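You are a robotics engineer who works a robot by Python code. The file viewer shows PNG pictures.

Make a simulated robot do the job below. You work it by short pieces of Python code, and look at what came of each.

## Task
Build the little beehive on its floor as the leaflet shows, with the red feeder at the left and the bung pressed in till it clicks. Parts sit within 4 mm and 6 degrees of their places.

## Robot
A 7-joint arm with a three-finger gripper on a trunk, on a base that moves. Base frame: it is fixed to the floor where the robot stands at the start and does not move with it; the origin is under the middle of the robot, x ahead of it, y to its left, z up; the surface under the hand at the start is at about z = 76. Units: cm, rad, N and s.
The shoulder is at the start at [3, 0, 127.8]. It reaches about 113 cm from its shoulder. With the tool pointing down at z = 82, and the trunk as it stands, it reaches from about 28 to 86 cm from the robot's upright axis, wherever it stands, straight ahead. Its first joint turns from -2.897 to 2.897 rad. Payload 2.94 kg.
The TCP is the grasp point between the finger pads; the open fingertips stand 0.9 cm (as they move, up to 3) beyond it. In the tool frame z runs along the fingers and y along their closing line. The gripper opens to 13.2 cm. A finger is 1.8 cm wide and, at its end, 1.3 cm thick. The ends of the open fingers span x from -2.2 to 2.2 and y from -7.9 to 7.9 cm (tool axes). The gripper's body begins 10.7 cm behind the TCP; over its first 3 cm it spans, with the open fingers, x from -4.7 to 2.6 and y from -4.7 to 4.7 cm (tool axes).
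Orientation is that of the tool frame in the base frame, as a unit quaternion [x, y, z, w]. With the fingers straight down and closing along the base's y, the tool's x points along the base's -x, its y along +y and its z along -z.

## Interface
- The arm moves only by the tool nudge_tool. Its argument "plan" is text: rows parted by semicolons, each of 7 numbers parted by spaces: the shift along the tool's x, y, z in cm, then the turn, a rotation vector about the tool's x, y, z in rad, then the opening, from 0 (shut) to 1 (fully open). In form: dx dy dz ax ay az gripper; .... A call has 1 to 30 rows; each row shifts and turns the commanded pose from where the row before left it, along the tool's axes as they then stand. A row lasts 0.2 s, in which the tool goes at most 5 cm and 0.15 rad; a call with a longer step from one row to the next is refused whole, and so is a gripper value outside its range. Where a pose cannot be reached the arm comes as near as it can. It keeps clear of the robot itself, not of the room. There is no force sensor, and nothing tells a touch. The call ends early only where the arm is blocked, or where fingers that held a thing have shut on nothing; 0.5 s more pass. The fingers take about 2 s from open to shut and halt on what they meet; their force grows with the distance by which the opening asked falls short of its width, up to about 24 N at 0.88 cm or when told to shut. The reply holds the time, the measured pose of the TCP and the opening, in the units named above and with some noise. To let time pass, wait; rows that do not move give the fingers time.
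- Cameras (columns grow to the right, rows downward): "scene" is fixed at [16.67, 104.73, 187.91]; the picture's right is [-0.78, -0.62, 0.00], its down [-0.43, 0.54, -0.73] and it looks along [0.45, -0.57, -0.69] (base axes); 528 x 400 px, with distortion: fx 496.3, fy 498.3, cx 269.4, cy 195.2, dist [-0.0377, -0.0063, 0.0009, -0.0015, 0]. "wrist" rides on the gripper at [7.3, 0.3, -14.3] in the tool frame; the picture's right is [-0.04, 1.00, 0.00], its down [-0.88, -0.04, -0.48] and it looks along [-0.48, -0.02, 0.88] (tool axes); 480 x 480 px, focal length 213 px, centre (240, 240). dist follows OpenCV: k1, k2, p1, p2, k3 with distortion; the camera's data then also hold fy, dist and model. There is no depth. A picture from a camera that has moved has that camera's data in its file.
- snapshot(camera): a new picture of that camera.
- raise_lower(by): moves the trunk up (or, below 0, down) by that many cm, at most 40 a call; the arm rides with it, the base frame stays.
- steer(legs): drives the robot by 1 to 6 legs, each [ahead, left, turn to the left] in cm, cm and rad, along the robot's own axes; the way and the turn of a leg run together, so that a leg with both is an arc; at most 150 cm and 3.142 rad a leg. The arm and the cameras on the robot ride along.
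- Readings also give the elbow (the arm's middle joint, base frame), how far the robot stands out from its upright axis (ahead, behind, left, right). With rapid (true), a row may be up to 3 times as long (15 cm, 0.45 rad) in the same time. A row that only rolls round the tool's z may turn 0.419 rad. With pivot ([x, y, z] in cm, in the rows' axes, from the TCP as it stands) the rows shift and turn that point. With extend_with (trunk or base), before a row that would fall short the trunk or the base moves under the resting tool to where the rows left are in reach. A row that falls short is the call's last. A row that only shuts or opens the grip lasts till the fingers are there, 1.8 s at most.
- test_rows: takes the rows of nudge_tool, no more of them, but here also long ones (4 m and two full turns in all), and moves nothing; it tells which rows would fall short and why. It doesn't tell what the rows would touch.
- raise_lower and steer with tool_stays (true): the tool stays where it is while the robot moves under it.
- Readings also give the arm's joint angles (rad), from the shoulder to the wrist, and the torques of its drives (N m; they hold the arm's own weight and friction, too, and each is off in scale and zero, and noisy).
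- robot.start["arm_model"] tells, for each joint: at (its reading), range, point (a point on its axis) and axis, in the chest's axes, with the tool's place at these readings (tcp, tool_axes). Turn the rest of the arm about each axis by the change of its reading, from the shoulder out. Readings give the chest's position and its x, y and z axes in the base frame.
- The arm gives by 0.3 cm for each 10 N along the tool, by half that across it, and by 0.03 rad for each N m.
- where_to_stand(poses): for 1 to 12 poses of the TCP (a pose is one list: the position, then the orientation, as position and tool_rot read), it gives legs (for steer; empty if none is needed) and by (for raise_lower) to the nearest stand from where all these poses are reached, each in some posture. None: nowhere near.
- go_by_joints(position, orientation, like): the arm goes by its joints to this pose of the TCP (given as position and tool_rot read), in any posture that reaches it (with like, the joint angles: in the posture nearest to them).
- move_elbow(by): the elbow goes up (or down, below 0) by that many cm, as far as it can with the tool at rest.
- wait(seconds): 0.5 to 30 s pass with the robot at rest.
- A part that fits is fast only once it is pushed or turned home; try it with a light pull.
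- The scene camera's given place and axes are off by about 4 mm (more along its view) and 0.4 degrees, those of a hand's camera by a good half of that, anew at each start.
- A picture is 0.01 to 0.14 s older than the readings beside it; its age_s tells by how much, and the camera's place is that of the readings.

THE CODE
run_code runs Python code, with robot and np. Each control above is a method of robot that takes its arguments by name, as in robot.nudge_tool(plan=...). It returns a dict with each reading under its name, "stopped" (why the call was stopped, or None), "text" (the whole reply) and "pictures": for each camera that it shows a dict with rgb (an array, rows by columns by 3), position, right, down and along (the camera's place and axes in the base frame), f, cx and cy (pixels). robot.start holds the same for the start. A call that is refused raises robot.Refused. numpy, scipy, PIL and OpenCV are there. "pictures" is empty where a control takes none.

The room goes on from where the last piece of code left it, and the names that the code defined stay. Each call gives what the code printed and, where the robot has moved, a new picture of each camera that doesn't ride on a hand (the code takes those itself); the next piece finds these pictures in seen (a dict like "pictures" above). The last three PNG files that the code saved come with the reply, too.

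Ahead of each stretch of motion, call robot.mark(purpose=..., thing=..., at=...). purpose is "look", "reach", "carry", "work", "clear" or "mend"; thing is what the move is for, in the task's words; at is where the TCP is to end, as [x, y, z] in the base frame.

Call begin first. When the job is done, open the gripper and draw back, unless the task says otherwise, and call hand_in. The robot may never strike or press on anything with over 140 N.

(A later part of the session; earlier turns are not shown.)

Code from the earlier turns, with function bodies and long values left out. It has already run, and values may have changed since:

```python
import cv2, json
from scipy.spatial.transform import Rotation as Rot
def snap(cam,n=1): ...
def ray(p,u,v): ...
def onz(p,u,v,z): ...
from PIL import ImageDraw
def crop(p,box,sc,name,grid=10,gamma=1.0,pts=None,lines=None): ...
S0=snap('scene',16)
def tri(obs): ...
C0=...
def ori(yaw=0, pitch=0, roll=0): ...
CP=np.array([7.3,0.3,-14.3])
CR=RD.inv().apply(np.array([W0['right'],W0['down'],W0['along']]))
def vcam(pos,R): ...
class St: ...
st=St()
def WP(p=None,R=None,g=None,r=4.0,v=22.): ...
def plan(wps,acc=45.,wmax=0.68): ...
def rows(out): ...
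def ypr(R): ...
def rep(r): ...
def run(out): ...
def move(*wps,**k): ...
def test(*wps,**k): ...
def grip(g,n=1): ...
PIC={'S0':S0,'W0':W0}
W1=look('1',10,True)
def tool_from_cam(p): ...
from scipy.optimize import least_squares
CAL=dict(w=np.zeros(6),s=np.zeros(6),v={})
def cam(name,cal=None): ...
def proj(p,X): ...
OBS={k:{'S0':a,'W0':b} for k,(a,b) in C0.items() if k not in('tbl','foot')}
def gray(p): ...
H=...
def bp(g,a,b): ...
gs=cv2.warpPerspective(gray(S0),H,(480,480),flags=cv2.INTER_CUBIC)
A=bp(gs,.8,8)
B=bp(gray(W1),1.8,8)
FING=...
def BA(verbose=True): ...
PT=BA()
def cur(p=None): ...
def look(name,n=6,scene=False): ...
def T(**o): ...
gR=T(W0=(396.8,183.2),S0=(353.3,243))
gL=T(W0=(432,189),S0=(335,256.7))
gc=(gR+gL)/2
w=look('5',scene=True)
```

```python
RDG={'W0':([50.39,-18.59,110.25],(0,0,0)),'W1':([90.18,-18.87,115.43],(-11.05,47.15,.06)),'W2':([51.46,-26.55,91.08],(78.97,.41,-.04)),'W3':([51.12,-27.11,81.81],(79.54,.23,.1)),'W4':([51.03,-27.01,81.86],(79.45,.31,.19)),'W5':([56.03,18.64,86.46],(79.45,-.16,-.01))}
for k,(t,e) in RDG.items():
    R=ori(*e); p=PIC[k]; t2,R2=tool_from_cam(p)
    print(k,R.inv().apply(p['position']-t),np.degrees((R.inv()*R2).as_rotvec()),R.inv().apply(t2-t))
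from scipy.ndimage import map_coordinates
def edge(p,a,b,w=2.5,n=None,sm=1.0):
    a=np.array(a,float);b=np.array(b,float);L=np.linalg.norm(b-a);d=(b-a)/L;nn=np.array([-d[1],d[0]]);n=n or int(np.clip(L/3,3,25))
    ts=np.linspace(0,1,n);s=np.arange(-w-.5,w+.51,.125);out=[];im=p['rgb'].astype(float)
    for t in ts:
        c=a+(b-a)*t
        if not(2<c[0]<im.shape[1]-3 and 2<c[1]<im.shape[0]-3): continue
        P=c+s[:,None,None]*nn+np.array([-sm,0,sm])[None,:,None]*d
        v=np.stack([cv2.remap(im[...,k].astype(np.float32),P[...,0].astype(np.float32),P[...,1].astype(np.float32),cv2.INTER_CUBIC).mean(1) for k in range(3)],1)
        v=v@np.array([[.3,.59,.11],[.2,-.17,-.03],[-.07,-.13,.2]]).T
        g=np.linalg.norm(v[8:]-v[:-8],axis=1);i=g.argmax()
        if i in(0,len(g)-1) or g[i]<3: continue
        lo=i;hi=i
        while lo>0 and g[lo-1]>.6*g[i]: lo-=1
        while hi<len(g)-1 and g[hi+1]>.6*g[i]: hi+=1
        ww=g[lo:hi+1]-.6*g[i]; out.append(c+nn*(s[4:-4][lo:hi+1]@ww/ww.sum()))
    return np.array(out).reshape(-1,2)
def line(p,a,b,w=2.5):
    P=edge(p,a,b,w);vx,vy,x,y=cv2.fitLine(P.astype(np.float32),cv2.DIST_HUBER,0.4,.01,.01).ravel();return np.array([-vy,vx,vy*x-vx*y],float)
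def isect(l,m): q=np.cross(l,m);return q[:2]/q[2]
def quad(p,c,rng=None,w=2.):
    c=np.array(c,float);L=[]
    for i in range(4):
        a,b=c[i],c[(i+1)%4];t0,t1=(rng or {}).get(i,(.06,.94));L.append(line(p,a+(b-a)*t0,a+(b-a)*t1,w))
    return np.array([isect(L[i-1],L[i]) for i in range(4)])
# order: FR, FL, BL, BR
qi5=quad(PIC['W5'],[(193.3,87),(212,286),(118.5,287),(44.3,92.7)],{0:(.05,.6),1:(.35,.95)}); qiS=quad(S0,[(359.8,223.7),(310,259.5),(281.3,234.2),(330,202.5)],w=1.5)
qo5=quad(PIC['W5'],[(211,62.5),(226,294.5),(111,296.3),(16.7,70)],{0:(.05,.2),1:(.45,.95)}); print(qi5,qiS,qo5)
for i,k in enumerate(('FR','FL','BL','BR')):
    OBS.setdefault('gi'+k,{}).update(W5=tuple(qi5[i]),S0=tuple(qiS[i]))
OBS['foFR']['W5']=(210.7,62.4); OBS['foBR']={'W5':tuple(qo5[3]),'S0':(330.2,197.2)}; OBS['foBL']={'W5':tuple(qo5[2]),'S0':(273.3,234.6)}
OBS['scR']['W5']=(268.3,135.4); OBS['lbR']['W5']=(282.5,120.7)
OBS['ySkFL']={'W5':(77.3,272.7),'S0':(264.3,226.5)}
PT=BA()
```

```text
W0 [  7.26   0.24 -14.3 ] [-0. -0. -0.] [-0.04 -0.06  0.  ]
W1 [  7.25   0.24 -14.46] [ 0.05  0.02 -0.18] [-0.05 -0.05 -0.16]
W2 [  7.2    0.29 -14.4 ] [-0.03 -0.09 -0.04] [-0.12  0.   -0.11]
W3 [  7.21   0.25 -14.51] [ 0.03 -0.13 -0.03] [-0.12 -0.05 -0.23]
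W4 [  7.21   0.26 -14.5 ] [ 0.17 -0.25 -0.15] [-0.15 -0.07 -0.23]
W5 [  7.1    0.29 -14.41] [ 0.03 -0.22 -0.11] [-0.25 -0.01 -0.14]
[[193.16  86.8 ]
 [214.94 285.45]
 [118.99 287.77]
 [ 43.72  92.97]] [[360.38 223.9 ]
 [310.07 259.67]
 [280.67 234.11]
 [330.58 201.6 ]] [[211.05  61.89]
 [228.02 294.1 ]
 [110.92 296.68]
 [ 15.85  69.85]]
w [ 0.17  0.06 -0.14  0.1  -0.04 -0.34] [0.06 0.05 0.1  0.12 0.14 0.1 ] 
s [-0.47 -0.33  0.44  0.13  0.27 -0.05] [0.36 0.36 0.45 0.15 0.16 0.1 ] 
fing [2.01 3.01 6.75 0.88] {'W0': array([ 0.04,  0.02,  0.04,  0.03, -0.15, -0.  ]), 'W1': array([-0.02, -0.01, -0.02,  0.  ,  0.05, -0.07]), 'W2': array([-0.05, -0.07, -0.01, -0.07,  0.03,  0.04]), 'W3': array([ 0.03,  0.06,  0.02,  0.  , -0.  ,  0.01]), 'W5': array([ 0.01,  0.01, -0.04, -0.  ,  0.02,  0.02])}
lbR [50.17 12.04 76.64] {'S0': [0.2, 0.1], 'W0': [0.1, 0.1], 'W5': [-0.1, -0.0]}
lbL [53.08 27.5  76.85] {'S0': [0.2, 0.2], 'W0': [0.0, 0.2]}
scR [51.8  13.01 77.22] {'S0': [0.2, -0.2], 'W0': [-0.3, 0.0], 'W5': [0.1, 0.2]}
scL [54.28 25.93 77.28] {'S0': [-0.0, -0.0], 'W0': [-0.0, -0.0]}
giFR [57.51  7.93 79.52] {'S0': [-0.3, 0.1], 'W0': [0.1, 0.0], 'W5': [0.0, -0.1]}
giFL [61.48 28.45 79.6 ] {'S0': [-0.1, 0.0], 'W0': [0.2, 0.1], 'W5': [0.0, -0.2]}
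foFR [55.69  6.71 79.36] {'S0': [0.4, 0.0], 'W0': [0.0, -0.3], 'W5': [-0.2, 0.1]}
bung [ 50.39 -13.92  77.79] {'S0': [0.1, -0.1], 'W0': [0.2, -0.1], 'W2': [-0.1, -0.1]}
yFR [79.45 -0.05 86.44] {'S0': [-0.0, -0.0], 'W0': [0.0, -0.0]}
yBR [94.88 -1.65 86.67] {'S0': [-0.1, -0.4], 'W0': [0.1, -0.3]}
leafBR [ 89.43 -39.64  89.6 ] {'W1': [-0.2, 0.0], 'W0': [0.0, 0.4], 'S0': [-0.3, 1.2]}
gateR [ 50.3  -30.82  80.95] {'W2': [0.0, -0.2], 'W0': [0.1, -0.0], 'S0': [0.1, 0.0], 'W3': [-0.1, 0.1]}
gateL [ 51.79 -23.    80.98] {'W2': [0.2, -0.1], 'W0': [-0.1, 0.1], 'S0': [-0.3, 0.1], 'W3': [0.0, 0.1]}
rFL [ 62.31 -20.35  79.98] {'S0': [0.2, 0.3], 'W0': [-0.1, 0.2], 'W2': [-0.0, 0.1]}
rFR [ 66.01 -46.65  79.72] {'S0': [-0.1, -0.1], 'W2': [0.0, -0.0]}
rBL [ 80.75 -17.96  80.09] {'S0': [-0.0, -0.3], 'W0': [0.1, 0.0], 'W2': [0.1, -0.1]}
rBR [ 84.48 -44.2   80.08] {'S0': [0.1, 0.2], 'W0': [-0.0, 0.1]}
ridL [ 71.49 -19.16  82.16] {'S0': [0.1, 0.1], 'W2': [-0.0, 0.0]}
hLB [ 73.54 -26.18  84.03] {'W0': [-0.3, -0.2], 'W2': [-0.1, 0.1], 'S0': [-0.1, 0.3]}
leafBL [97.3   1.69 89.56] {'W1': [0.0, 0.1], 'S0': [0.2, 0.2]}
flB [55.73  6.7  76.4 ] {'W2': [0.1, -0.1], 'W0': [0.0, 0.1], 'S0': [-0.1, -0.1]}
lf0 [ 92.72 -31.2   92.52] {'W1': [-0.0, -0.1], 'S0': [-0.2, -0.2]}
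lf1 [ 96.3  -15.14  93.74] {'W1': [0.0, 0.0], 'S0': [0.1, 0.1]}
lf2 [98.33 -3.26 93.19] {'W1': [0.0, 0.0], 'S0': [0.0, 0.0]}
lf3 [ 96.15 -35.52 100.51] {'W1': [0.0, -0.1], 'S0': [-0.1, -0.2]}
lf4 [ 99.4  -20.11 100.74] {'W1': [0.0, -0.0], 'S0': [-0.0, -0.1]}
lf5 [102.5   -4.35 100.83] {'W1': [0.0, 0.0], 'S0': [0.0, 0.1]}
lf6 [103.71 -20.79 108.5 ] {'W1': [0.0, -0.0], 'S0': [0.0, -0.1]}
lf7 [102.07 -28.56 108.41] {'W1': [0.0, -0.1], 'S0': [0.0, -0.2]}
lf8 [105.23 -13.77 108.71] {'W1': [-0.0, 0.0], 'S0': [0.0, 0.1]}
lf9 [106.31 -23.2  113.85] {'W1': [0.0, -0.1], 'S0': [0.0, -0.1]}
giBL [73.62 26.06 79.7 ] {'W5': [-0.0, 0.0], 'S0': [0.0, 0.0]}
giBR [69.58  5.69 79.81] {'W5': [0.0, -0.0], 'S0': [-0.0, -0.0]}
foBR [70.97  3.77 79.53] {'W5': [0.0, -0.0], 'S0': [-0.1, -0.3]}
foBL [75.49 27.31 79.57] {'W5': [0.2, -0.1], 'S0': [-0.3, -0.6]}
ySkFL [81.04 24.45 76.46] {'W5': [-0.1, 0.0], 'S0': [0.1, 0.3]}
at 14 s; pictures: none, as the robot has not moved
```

```python
CP=np.array([7.205,0.262,-14.43]); CR=Rot.from_rotvec(np.radians([.04,-.11,-.085])).apply(CR)
for k,(t,e) in RDG.items():
    t2,R2=tool_from_cam(PIC[k]); PIC[k]['tool']=((t2+t)/2,Rot.concatenate([R2,ori(*e)]).mean()); PIC[k]['rd']=(np.array(t),ori(*e))
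def look(name,n=6,scene=False):
    p=PIC['W'+name]=snap('wrist',n); p['gap']=st.last['finger_gap']; p['rd']=(np.array(st.last['position']),Rot.from_quat(st.last['tool_rot'])); p['tool']=cur(p)
    print('   ',name,'tool H',toH(p['tool'][0]),ypr(p['tool'][1]),' errH',RH.inv().apply(p['tool'][0]-st.p),RH.inv().apply(np.degrees((p['tool'][1]*st.R.inv()).as_rotvec())))
    if scene: PIC['S'+name]=snap('scene',n)
    return cam('W'+name)
PT=BA(False)
g=np.array([PT['gi'+k] for k in('FR','FL','BL','BR')]); HC=g.mean(0); d=g[1]-g[0]+g[2]-g[3]; e=g[3]-g[0]+g[2]-g[1]
print(HC,-np.degrees(np.arctan2(d[0],d[1])),np.degrees(np.arctan2(e[1],e[0])))
HC=np.array([HC[0],HC[1],0]); HY=-11.0; RH=Rot.from_euler('z',HY,degrees=True)
toH=lambda X:RH.inv().apply(np.array(X,float)-HC)
def fH(*X): return RH.apply(np.array(X[0] if len(X)==1 else X,float))+HC
for k in PT:
    if k[:2]!='lf': print(k,toH(PT[k]))
w=cam('W5'); X=T(W5=(237.4,166.3),W0=(396.2,183.2),S0=(353.5,242.9)); print('guide',toH(X))
for uv in ((228,158.8),(246.5,158.5),(246.7,173.5),(242.2,173.5),(233,166.3),(242,166.3)): print(toH(onz(w,*uv,X[2])))
zt=PT['gateR'][2]+w['tool'][0][2]-cam('W4')['tool'][0][2]
print('gate',toH(onz(w,236.7,180.7,zt)),toH(onz(w,241,271.2,zt)),toH(onz(w,237.2,170,zt-4.5)),'tool',toH(w['tool'][0]),toH(st.p))
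print(toH(T(W0=(432.5,189),S0=(335,256.7))))
crop(cam('S5'),(315,205,385,285),12,'a.png',gamma=.7)
```

```text
w [ 0.26  0.1   0.02  0.13 -0.04 -0.33] [0.06 0.05 0.1  0.12 0.14 0.1 ] 
s [-0.56 -0.31  0.57  0.18  0.29 -0.  ] [0.37 0.36 0.47 0.15 0.17 0.1 ] 
fing [2.   2.94 6.72 0.85] {'W0': array([ 0.04, -0.  ,  0.04,  0.02, -0.14, -0.02]), 'W1': array([-0.04, -0.03, -0.01, -0.04,  0.07, -0.06]), 'W2': array([-0.04, -0.02,  0.  , -0.04,  0.02,  0.05]), 'W3': array([ 0.04,  0.04,  0.01,  0.  , -0.  ,  0.01]), 'W5': array([-0.  ,  0.02, -0.05,  0.  ,  0.03,  0.02])}
[65.55 17.04 79.53] -11.042747773718581 -10.809883140705821
lbR [-14.17  -7.86  76.51]
lbL [-14.26   7.89  76.71]
scR [-12.75  -6.59  77.09]
scL [-12.78   6.58  77.13]
giFR [ -6.17 -10.48  79.41]
giFL [-6.19 10.44 79.47]
foFR [ -7.73 -12.04  79.25]
bung [ -8.99 -33.3   77.64]
yFR [ 16.91 -14.1   86.32]
yBR [ 32.39 -12.71  86.55]
leafBR [ 34.34 -51.08  89.46]
gateR [ -5.85 -49.92  80.8 ]
gateL [ -5.88 -41.95  80.85]
rFL [  3.96 -37.34  79.83]
rFR [ 12.65 -62.49  79.54]
rBL [ 21.64 -31.45  79.96]
rBR [ 30.37 -56.56  79.91]
ridL [ 12.76 -34.4   82.02]
hLB [ 16.13 -40.91  83.89]
leafBL [34.21 -9.01 89.41]
flB [ -7.68 -12.02  76.27]
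giBL [ 6.21 10.43 79.57]
giBR [  6.15 -10.39  79.65]
foBR [  7.89 -12.01  79.36]
foBL [ 7.8  12.02 79.45]
ySkFL [13.81 10.27 76.33]
[55.4  14.9  78.54] [-0.2  -0.74  0.29  0.22  0.11  0.21]
guide [-9.55 -4.04 78.54]
[-8.67 -4.71 78.54]
[-10.49  -4.68  78.54]
[-10.49  -3.24  78.54]
[-10.04  -3.26  78.54]
[-9.13 -3.98 78.54]
[-10.03  -3.96  78.54]
gate [-9.61 -4.09 85.3 ] [-9.7   3.96 85.3 ] [-9.58 -4.02 80.8 ] tool [-9.67 -0.16 86.4 ] [-9.59 -0.02 86.5 ]
[56.79 22.78 78.88] [-0.02 -0.12 -0.04 -0.04]
[-9.69  3.96 78.88]
at 14 s; pictures: a.png
```

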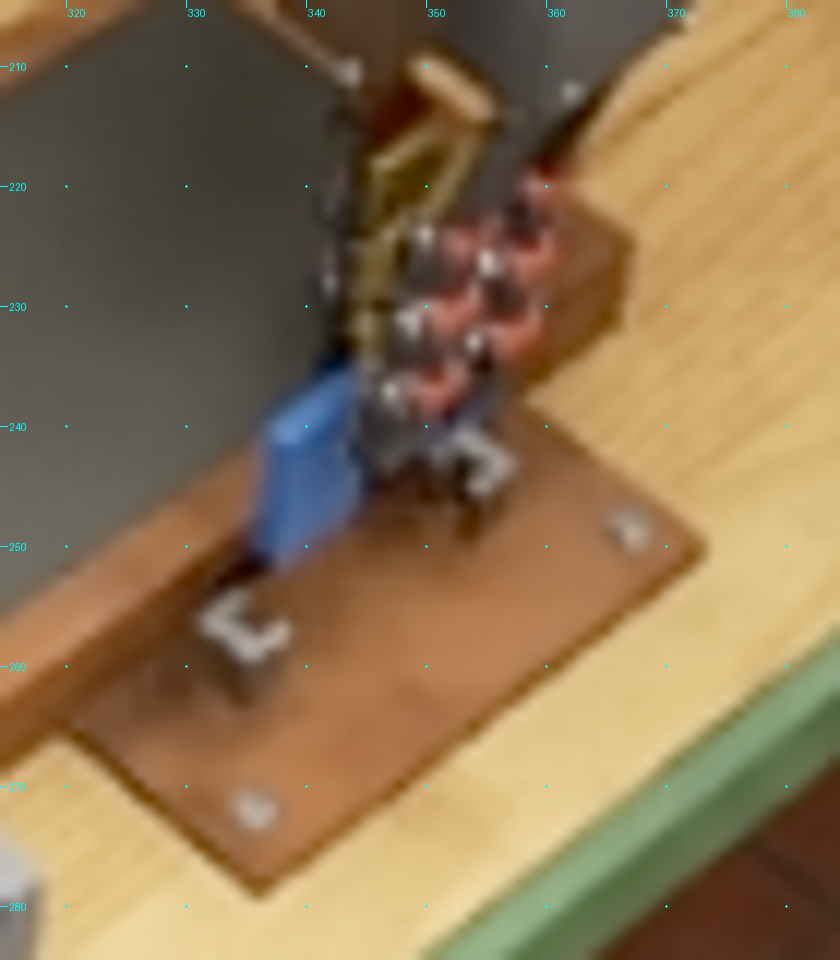

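```python
def dH(x=0,y=0,z=0): return st.p+RH.apply([x,y,z])
move(WP(dH(.05,.09,-1.7),ori(78.8),v=6))
w=look('6',scene=True)
crop(w,(215,145,265,200),18,'a.png',gamma=.6,grid=5)
crop(cam('S6'),(315,215,375,275),14,'b.png',gamma=.7)
```

```text
t 15.2 pos [56.18, 18.94, 84.99] ypr [78.97 -0.16 -0.02] err [-0.02  0.01  0.19] gap 0.81 stopped None
   q [-0.342, 0.485, 0.935, 1.241, -0.003, 0.476, -1.035] tau [-1.37, -40.31, -27.12, -6.18, 0.04, -0.36, -0.02]
    6 tool H [-9.53  0.11 84.94] [78.99 -0.19 -0.01]  errH [0.01 0.03 0.14] [-0.19 -0.01  0.19]
at 15 s; pictures: scene, a.png, b.png
```

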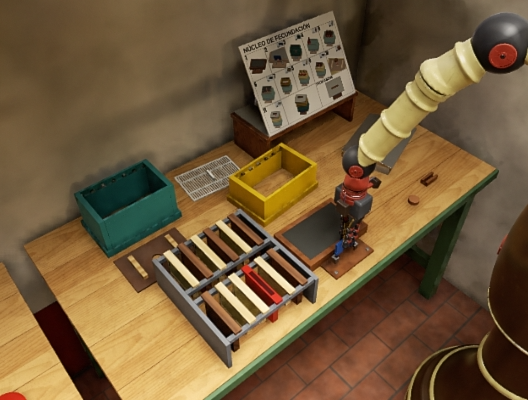

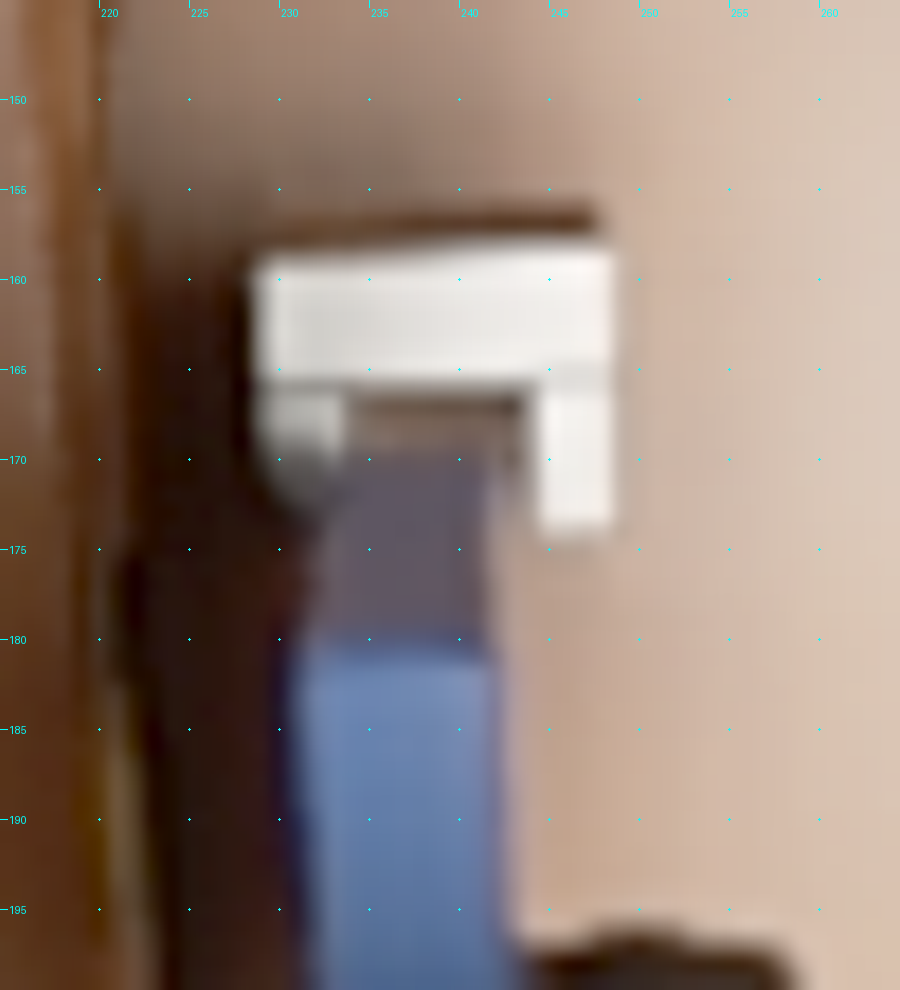

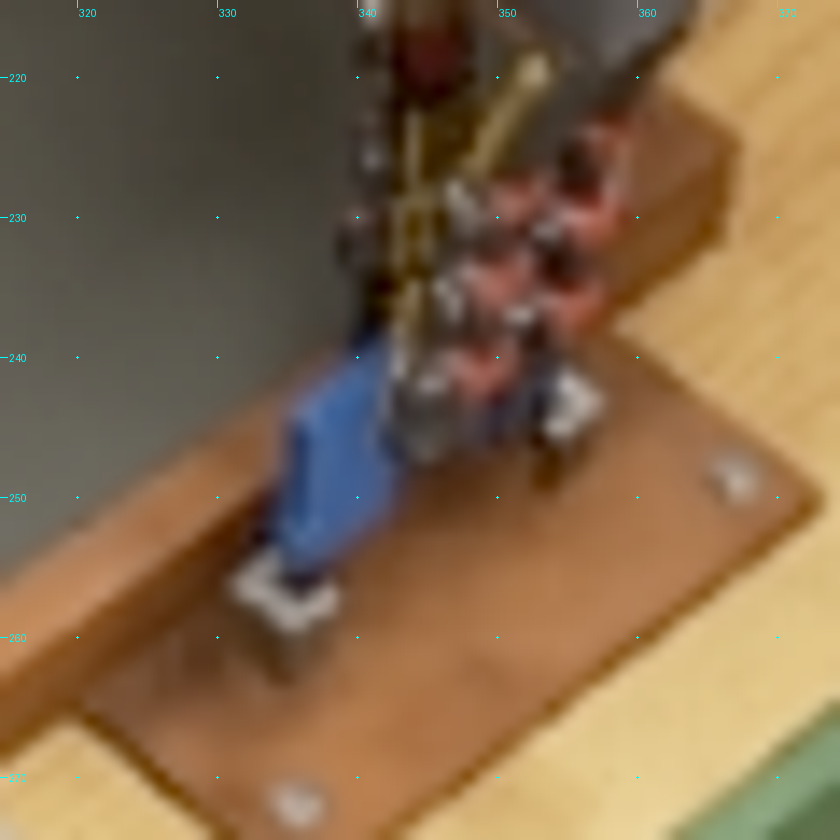

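```python
move(WP(dH(-.14,-.09,-.15),r=.1,v=2),WP(dH(-.14,-.09,-1.2),v=3))
w=look('7',scene=True)
crop(w,(215,145,265,200),18,'a.png',gamma=.6,grid=5)
crop(cam('S7'),(315,215,375,275),14,'b.png',gamma=.7)
```

```text
t 16.2 pos [56.12, 18.72, 83.64] ypr [78.97 -0.09  0.07] err [ 0.08 -0.15  0.04] gap 0.81 stopped None
   q [-0.34, 0.508, 0.939, 1.229, -0.003, 0.461, -1.035] tau [-1.48, -39.7, -27.04, -6.57, -0.01, -0.26, 0.05]
    7 tool H [-9.65 -0.14 83.63] [79.   -0.14  0.08]  errH [ 0.03 -0.12  0.03] [-0.14  0.08  0.2 ]
at 16 s; pictures: scene, a.png, b.png
```

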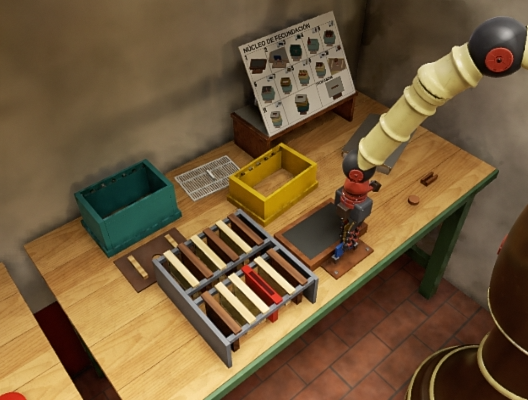

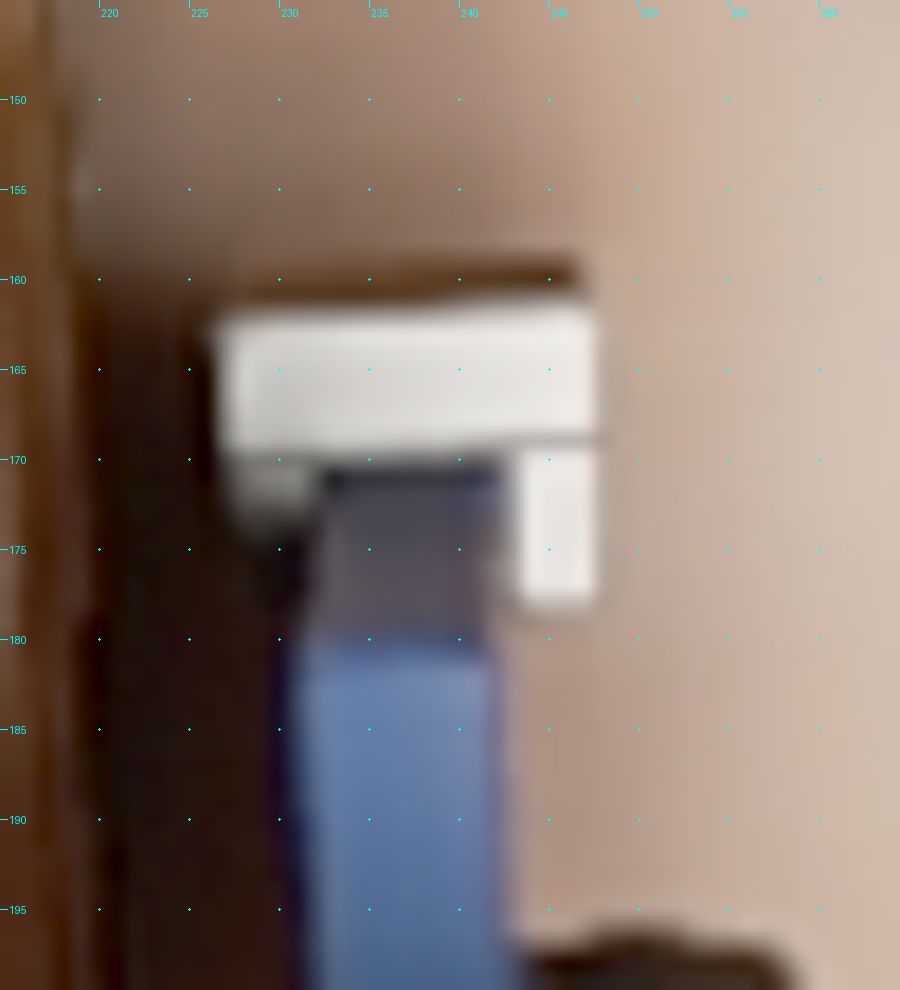

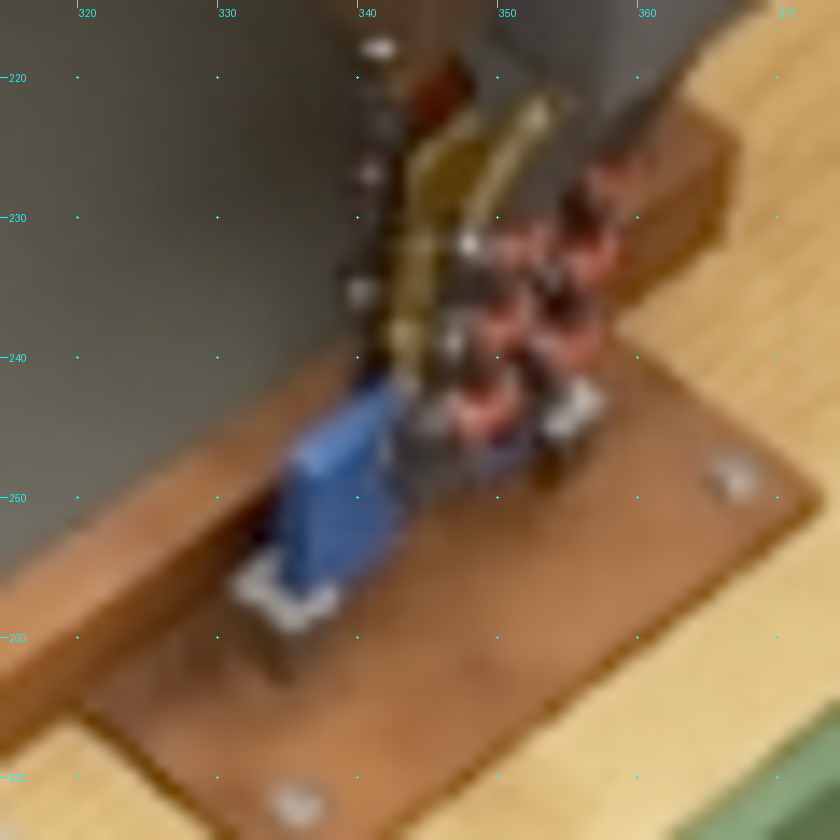

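```python
move(WP(dH(0,.04,-1.33),v=4))
robot.mark(purpose='clear',thing='blue entrance gate',at=list(dH(0,0,10)))
grip(.2)
w=look('8',scene=True)
crop(cam('S8'),(315,215,375,275),12,'b.png',gamma=.7)
def pose(x,y,z,yaw=0,rx=0,ry=0):
    R=RH*Rot.from_euler('ZYX',[yaw,ry,rx],degrees=True); c=fH(x,y,z)
    return lambda L: R.apply(np.array(L,float))+c
def fit(model,p0,free,ws=(3,2,1.5),prior={},draw=None,quiet=False):
    # model(p)-> list of (view,A,B)
    p=dict(p0); cams={v:cam(v) for v,_,_ in model(p)}
    for w in ws:
        E=[edge(cams[v],*proj(cams[v],np.array([A,B])),w) for v,A,B in model(p)]
        def f(x,split=False):
            q=dict(p);q.update(zip(free,x));r=[]
            for (v,A,B),e in zip(model(q),E):
                a,b=proj(cams[v],np.array([A,B]));d=(b-a)/np.linalg.norm(b-a);r.append((e-a)@[-d[1],d[0]])
            if split: return r
            return np.concatenate(r+[[(q[k]-p0[k])/s*.6 for k,s in prior.items()]])
        s=least_squares(f,[p[k] for k in free],loss='cauchy',f_scale=.5); p.update(zip(free,s.x))
    if not quiet:
        print({k:round(float(p[k]),2) for k in free}); print('  res',[(round(float(np.median(r)),1) if len(r) else None) for r in f(s.x,True)])
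    for v,box,sc,fn in draw or []:
        im=crop(cams[v],box,sc,fn,gamma=.7,grid=20 if sc<5 else 10,lines=[[A,B] for vv,A,B in model(p) if vv==v]); d=ImageDraw.Draw(im)
        for (vv,_,_),e in zip(model(p),E):
            if vv==v:
                for u,vv_ in e: X,Y=(u-box[0]+.5)*sc,(vv_-box[1]+.5)*sc; d.ellipse([X-1.5,Y-1.5,X+1.5,Y+1.5],fill=(0,255,0))
        im.save(fn)
    return p
def rect(v,P,a,b,z,sides='FLBR',m=.08,c=(0,0)):
    C={'F':((-a,-b),(-a,b)),'L':((-a,b),(a,b)),'B':((a,-b),(a,b)),'R':((-a,-b),(a,-b))};o=[]
    for s in sides:
        t0,t1=m,1-m
        if not isinstance(s,str): s,t0,t1=s
        A,B=[P([q[0]+c[0],q[1]+c[1],z]) for q in C[s]];o.append((v,A+(B-A)*t0,A+(B-A)*t1))
    return o
s=cam('S0'); ZT=76.3
def SH(u,v,z,c=None): return toH(onz(c or cam('S0'),u,v,z))
print('green skirt',SH(108.5,257.7,ZT),SH(181.5,215.5,ZT),SH(81,223,ZT))
for z in (88.5,89.3,90): print([SH(*q,z) for q in ((173.5,183.5),(101,223),(73.3,193.3),(145,158))])
print('yel skirt',SH(264.3,226.5,ZT),SH(317.5,184.7,ZT),SH(226.5,199,ZT),[SH(*q,86.3) for q in ((316.3,163.2),(264.3,201),(228,176),(281,142))])
print('excl',[SH(*q,76.6) for q in ((194,201),(173.3,177.3),(226,154.3))])
print('crown',[SH(*q,76.7) for q in ((137.7,291.3),(112.8,261.5),(174.3,226.7))])
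print('rack',SH(229,367.5,ZT),SH(315,302,ZT),[SH(*q,87.3) for q in ((226.5,345.5),(318,278),(238.7,207.5),(151.5,259.3))])
```

```text
t 17.1 pos [56.09, 18.92, 82.36] ypr [78.97 -0.09  0.07] err [0.04 0.01 0.09] gap 0.81 stopped None
   q [-0.34, 0.536, 0.942, 1.213, -0.002, 0.447, -1.035] tau [-1.71, -40.57, -26.8, -6.42, -0.22, -0.38, 0.13]
t 18.0 pos [56.01, 18.96, 82.14] ypr [78.97 -0.18  0.15] err [-0.04  0.05 -0.13] gap 2.61 stopped None
   q [-0.342, 0.539, 0.941, 1.21, -0.003, 0.45, -1.033] tau [-2.1, -39.68, -28.54, -7.28, -0.19, -0.41, 0.16]
    8 tool H [-9.74  0.01 82.16] [78.98 -0.19  0.16]  errH [-0.06 -0.01 -0.11] [-0.19  0.16  0.18]
green skirt [33.88 52.35 76.3 ] [34.33 26.92 76.3 ] [51.87 52.4  76.3 ]
[array([36.16, 26.81, 88.5 ]), array([35.54, 50.78, 88.5 ]), array([51.72, 51.5 , 88.5 ]), array([52.13, 27.19, 88.5 ])]
[array([35.35, 27.21, 89.3 ]), array([34.73, 50.98, 89.3 ]), array([50.78, 51.7 , 89.3 ]), array([51.19, 27.59, 89.3 ])]
[array([34.64, 27.55, 90.  ]), array([34.03, 51.16, 90.  ]), array([49.97, 51.88, 90.  ]), array([50.37, 27.93, 90.  ])]
yel skirt [13.94 10.2  76.3 ] [ 16.79 -15.49  76.3 ] [31.07 11.75 76.3 ] [array([ 16.93, -14.12,  86.3 ]), array([14.61,  9.57, 86.3 ]), array([30.32, 11.01, 86.3 ]), array([ 32.43, -12.82,  86.3 ])]
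excl [array([36.87, 20.42, 76.6 ]), array([50.9 , 19.28, 76.6 ]), array([49.11, -1.66, 76.6 ])]
crown [array([17.81, 51.89, 76.7 ]), array([31.47, 52.15, 76.7 ]), array([31.43, 31.38, 76.7 ])]
rack [-15.58  46.24  76.3 ] [-15.71  17.49  76.3 ] [array([-15.89,  46.43,  87.3 ]), array([-15.96,  17.71,  87.3 ]), array([16.57, 17.52, 87.3 ]), array([16.41, 46.41, 87.3 ])]
at 18 s; pictures: scene, b.png
```

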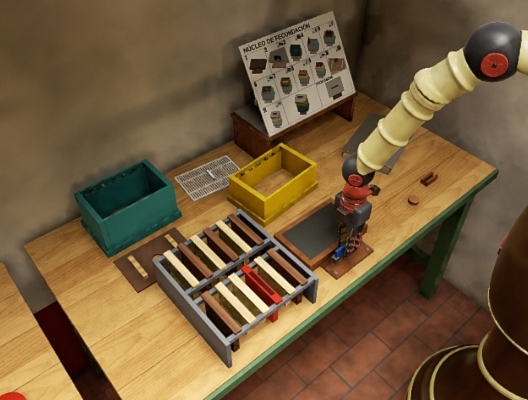

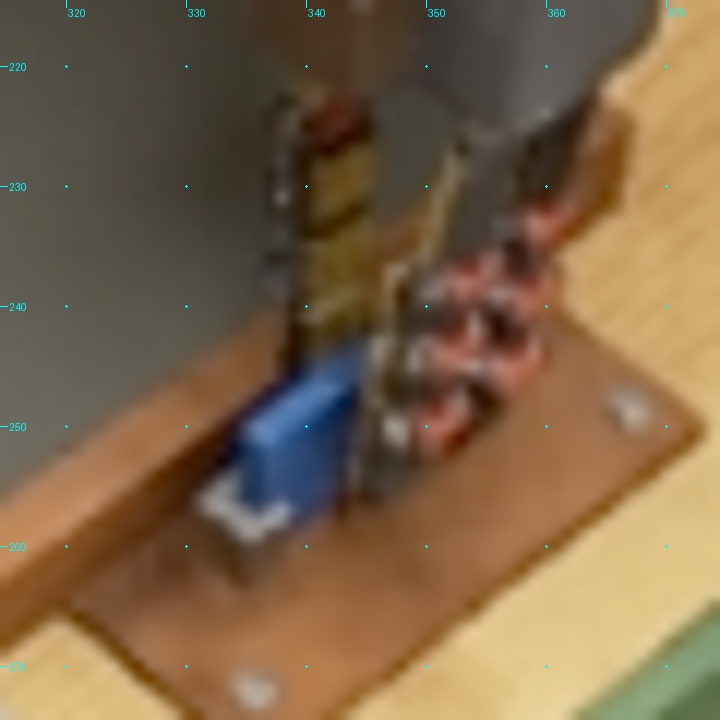

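```python
s=cam('S0')
for uv in ((488,300),(493,262),(500,240),(512,220),(527,205),(478,355),(408,395)):
    d=ray(s,*uv);o=s['position'];t=-(o[:2]@d[:2])/(d[:2]@d[:2]);X=o+t*d;print(uv,np.linalg.norm(X[:2]).round(1),X[2].round(1))
print('edge',SH(330,100,76.3,cam('W5')),SH(306,270,76.3,cam('W5')),SH(332,100,73,cam('W5')),toH([0,0,0]))
Q=ori(79).as_quat().tolist()
ps=[list(fH(*p))+Q for p in [(35.7,39.4,87),(35.7,39.4,103),(43,9.3,79.5),(43,9.3,95),(-7.2,0,89),(-7.2,0,105),(-9,42,88),(0,0,112),(24,48,80)]]
for pp in (ps,ps[:2]+ps[4:]):
    r=robot.where_to_stand(poses=pp); print(r['text'])
def boxm(views):
    def m(p):
        P=pose(p['x'],p['y'],p['z'],p['yaw'],p.get('rx',0),p.get('ry',0));o=[]
        for v,(top,sk) in views.items(): o+=rect(v,P,p['a'],p['b'],0,top)+rect(v,P,p['a']+p['s'],p['b']+p['s'],-p['h'],sk)
        return o
    return m
GB=fit(lambda p:boxm({'S0':('FLBR','FL')})(dict(p,h=p['z']-ZT)),dict(x=42.9,y=39.5,z=89.3,yaw=1.3,a=7.8,b=12,s=.8),['x','y','z','yaw','s'],draw=[('S0',(65,145,195,265),8,'a.png')])
YB=fit(lambda p:boxm({'S0':('FLBR','FL')})(dict(p,h=p['z']-ZT)),dict(x=23.6,y=-1.6,z=86.3,yaw=5.5,a=7.8,b=12,s=.8),['x','y','z','yaw','s'],draw=[('S0',(215,130,330,235),8,'b.png')])
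```

```text
(488, 300) 17.0 67.5
(493, 262) 20.3 83.2
(500, 240) 21.2 91.8
(512, 220) 20.7 99.6
(527, 205) 19.2 105.5
(478, 355) 11.8 40.3
(408, 395) 26.2 -3.2
edge [-18.68  -9.47  76.3 ] [-18.75  10.71  76.3 ] [-20.07  -9.72  73.  ] [-61.1  -29.24   0.  ]
legs: [[37.5, 52.5, 0.0]]
by: 0.0
legs: [[37.5, 52.5, 0.0]]
by: 0.0
{'x': 42.6, 'y': 39.65, 'z': 89.49, 'yaw': 0.13, 's': 0.89}
  res [0.5, -0.2, -0.8, 0.2, 0.0, -0.0]
{'x': 23.08, 'y': -1.11, 'z': 86.82, 'yaw': 5.2, 's': 0.4}
  res [1.7, -0.0, 0.0, -0.0, -0.0, 0.0]
at 18 s; pictures: scene, a.png, b.png
```

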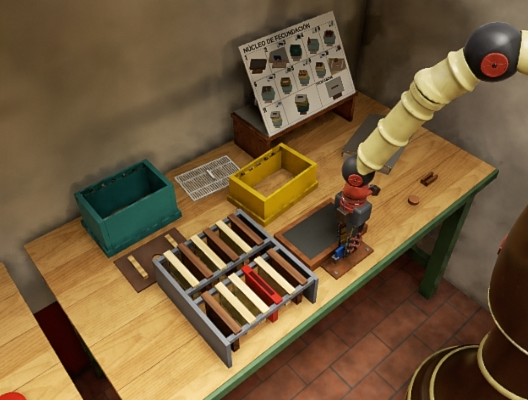

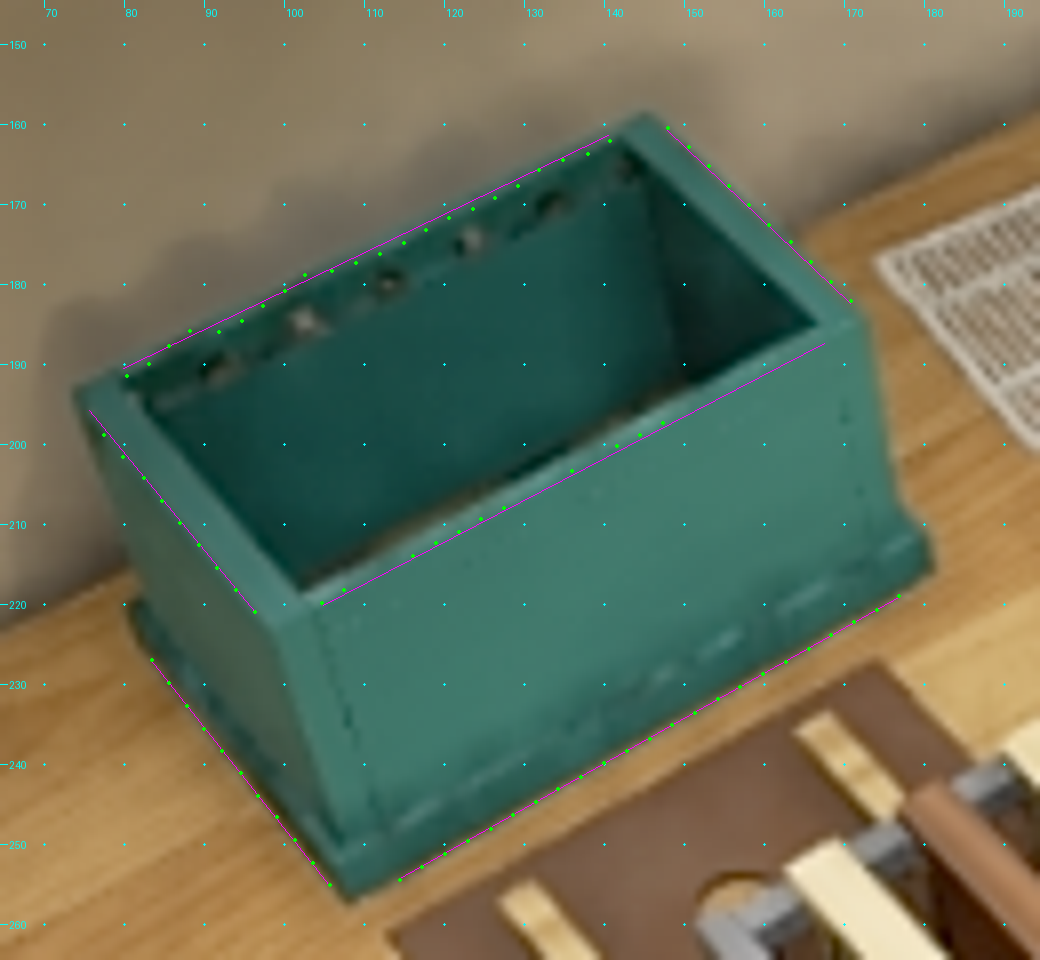

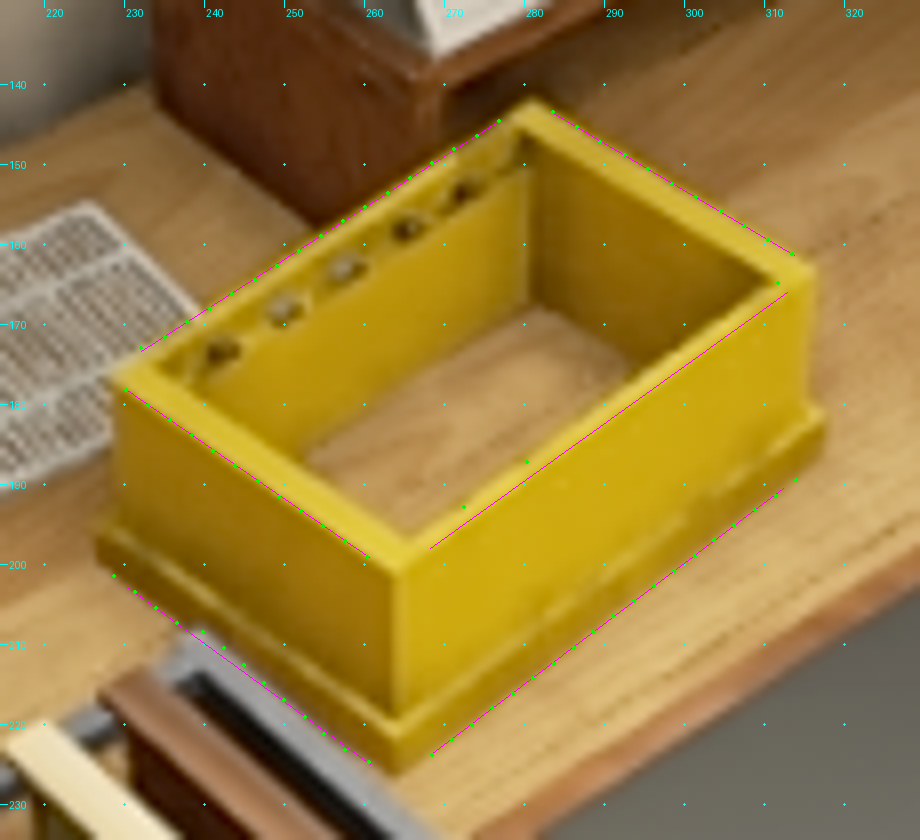

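```python
AM=robot.start['arm_model']
def fk(q):
    p=np.array(AM['tcp']);R=Rot.from_matrix(np.array(AM['tool_axes']).T)
    for i in range(6,-1,-1):
        a=np.array(AM['axis'][i]);r=Rot.from_rotvec(a/np.linalg.norm(a)*(q[i]-AM['at'][i]));c=np.array(AM['point'][i]);p=r.apply(p-c)+c;R=r*R
    return p,R
def fkw(r):
    p,R=fk(r['joint angles']);C=Rot.from_matrix(np.array(r['chest axes']).T);return C.apply(p)+r['chest position'],C*R
p,R=fkw(st.last);print('fk',p,ypr(R))
def sync(r):
    st.last=r; st.p,st.R=cur(); rep(r); print('   base',r['robot x, y, heading'],toH(r['robot x, y, heading'][:2]+[0]),r['chest position'])
    if r['stopped']: print(r['text'])
move(WP(dH(0,0,6),r=4,v=15),WP(fH(-2,-2,107),g=.35))
look('9',scene=True)
b=fH(-44.2,16,0);print(b)
robot.mark(purpose='reach',thing='green brood box',at=list(fH(35.7,39.6,85)))
r=robot.steer(legs=[[b[0]-.1,b[1]+.1,0]]); sync(r)
w=look('10',scene=True)
crop(cam('W9'),(0,0,480,380),3,'a.png',gamma=.7,grid=20)
crop(w,(0,0,480,380),3,'b.png',gamma=.7,grid=20)
```

```text
fk [55.71 18.98 82.6 ] [78.93 -0.19 -0.1 ]
t 20.6 pos [63.02, 15.3, 107.3] ypr [78.72  0.16  0.02] err [-0.19 -0.16  0.3 ] gap 4.51 stopped None
   q [-0.248, 0.272, 0.724, 1.276, 0.003, 0.864, -1.127] tau [-1.1, -38.24, -31.06, -10.01, -0.1, -0.17, 0.14]
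    9 tool H [ -2.13  -2.22 107.32] [78.68  0.15 -0.  ]  errH [-0.13 -0.22  0.32] [ 0.15 -0.   -0.12]
[25.22 41.18  0.  ]
t 23.6 pos [88.59, 57.18, 107.45] ypr [78.56  0.34 -0.13] err [0.04 0.09 0.04] gap 4.51 stopped None
   q [-0.246, 0.267, 0.724, 1.279, 0.005, 0.862, -1.129] tau [-2.36, -37.26, -31.47, -9.81, -0.11, -0.24, 0.14]
   base [25.63, 41.72, 0.002] [-43.9   16.61   0.  ] [26.17, 42.09, 127.6]
    10 tool H [ 14.94  43.7  107.41] [78.58  0.26 -0.1 ]  errH [0. 0. 0.] [-0. -0. -0.]
at 24 s; pictures: scene, a.png, b.png
```

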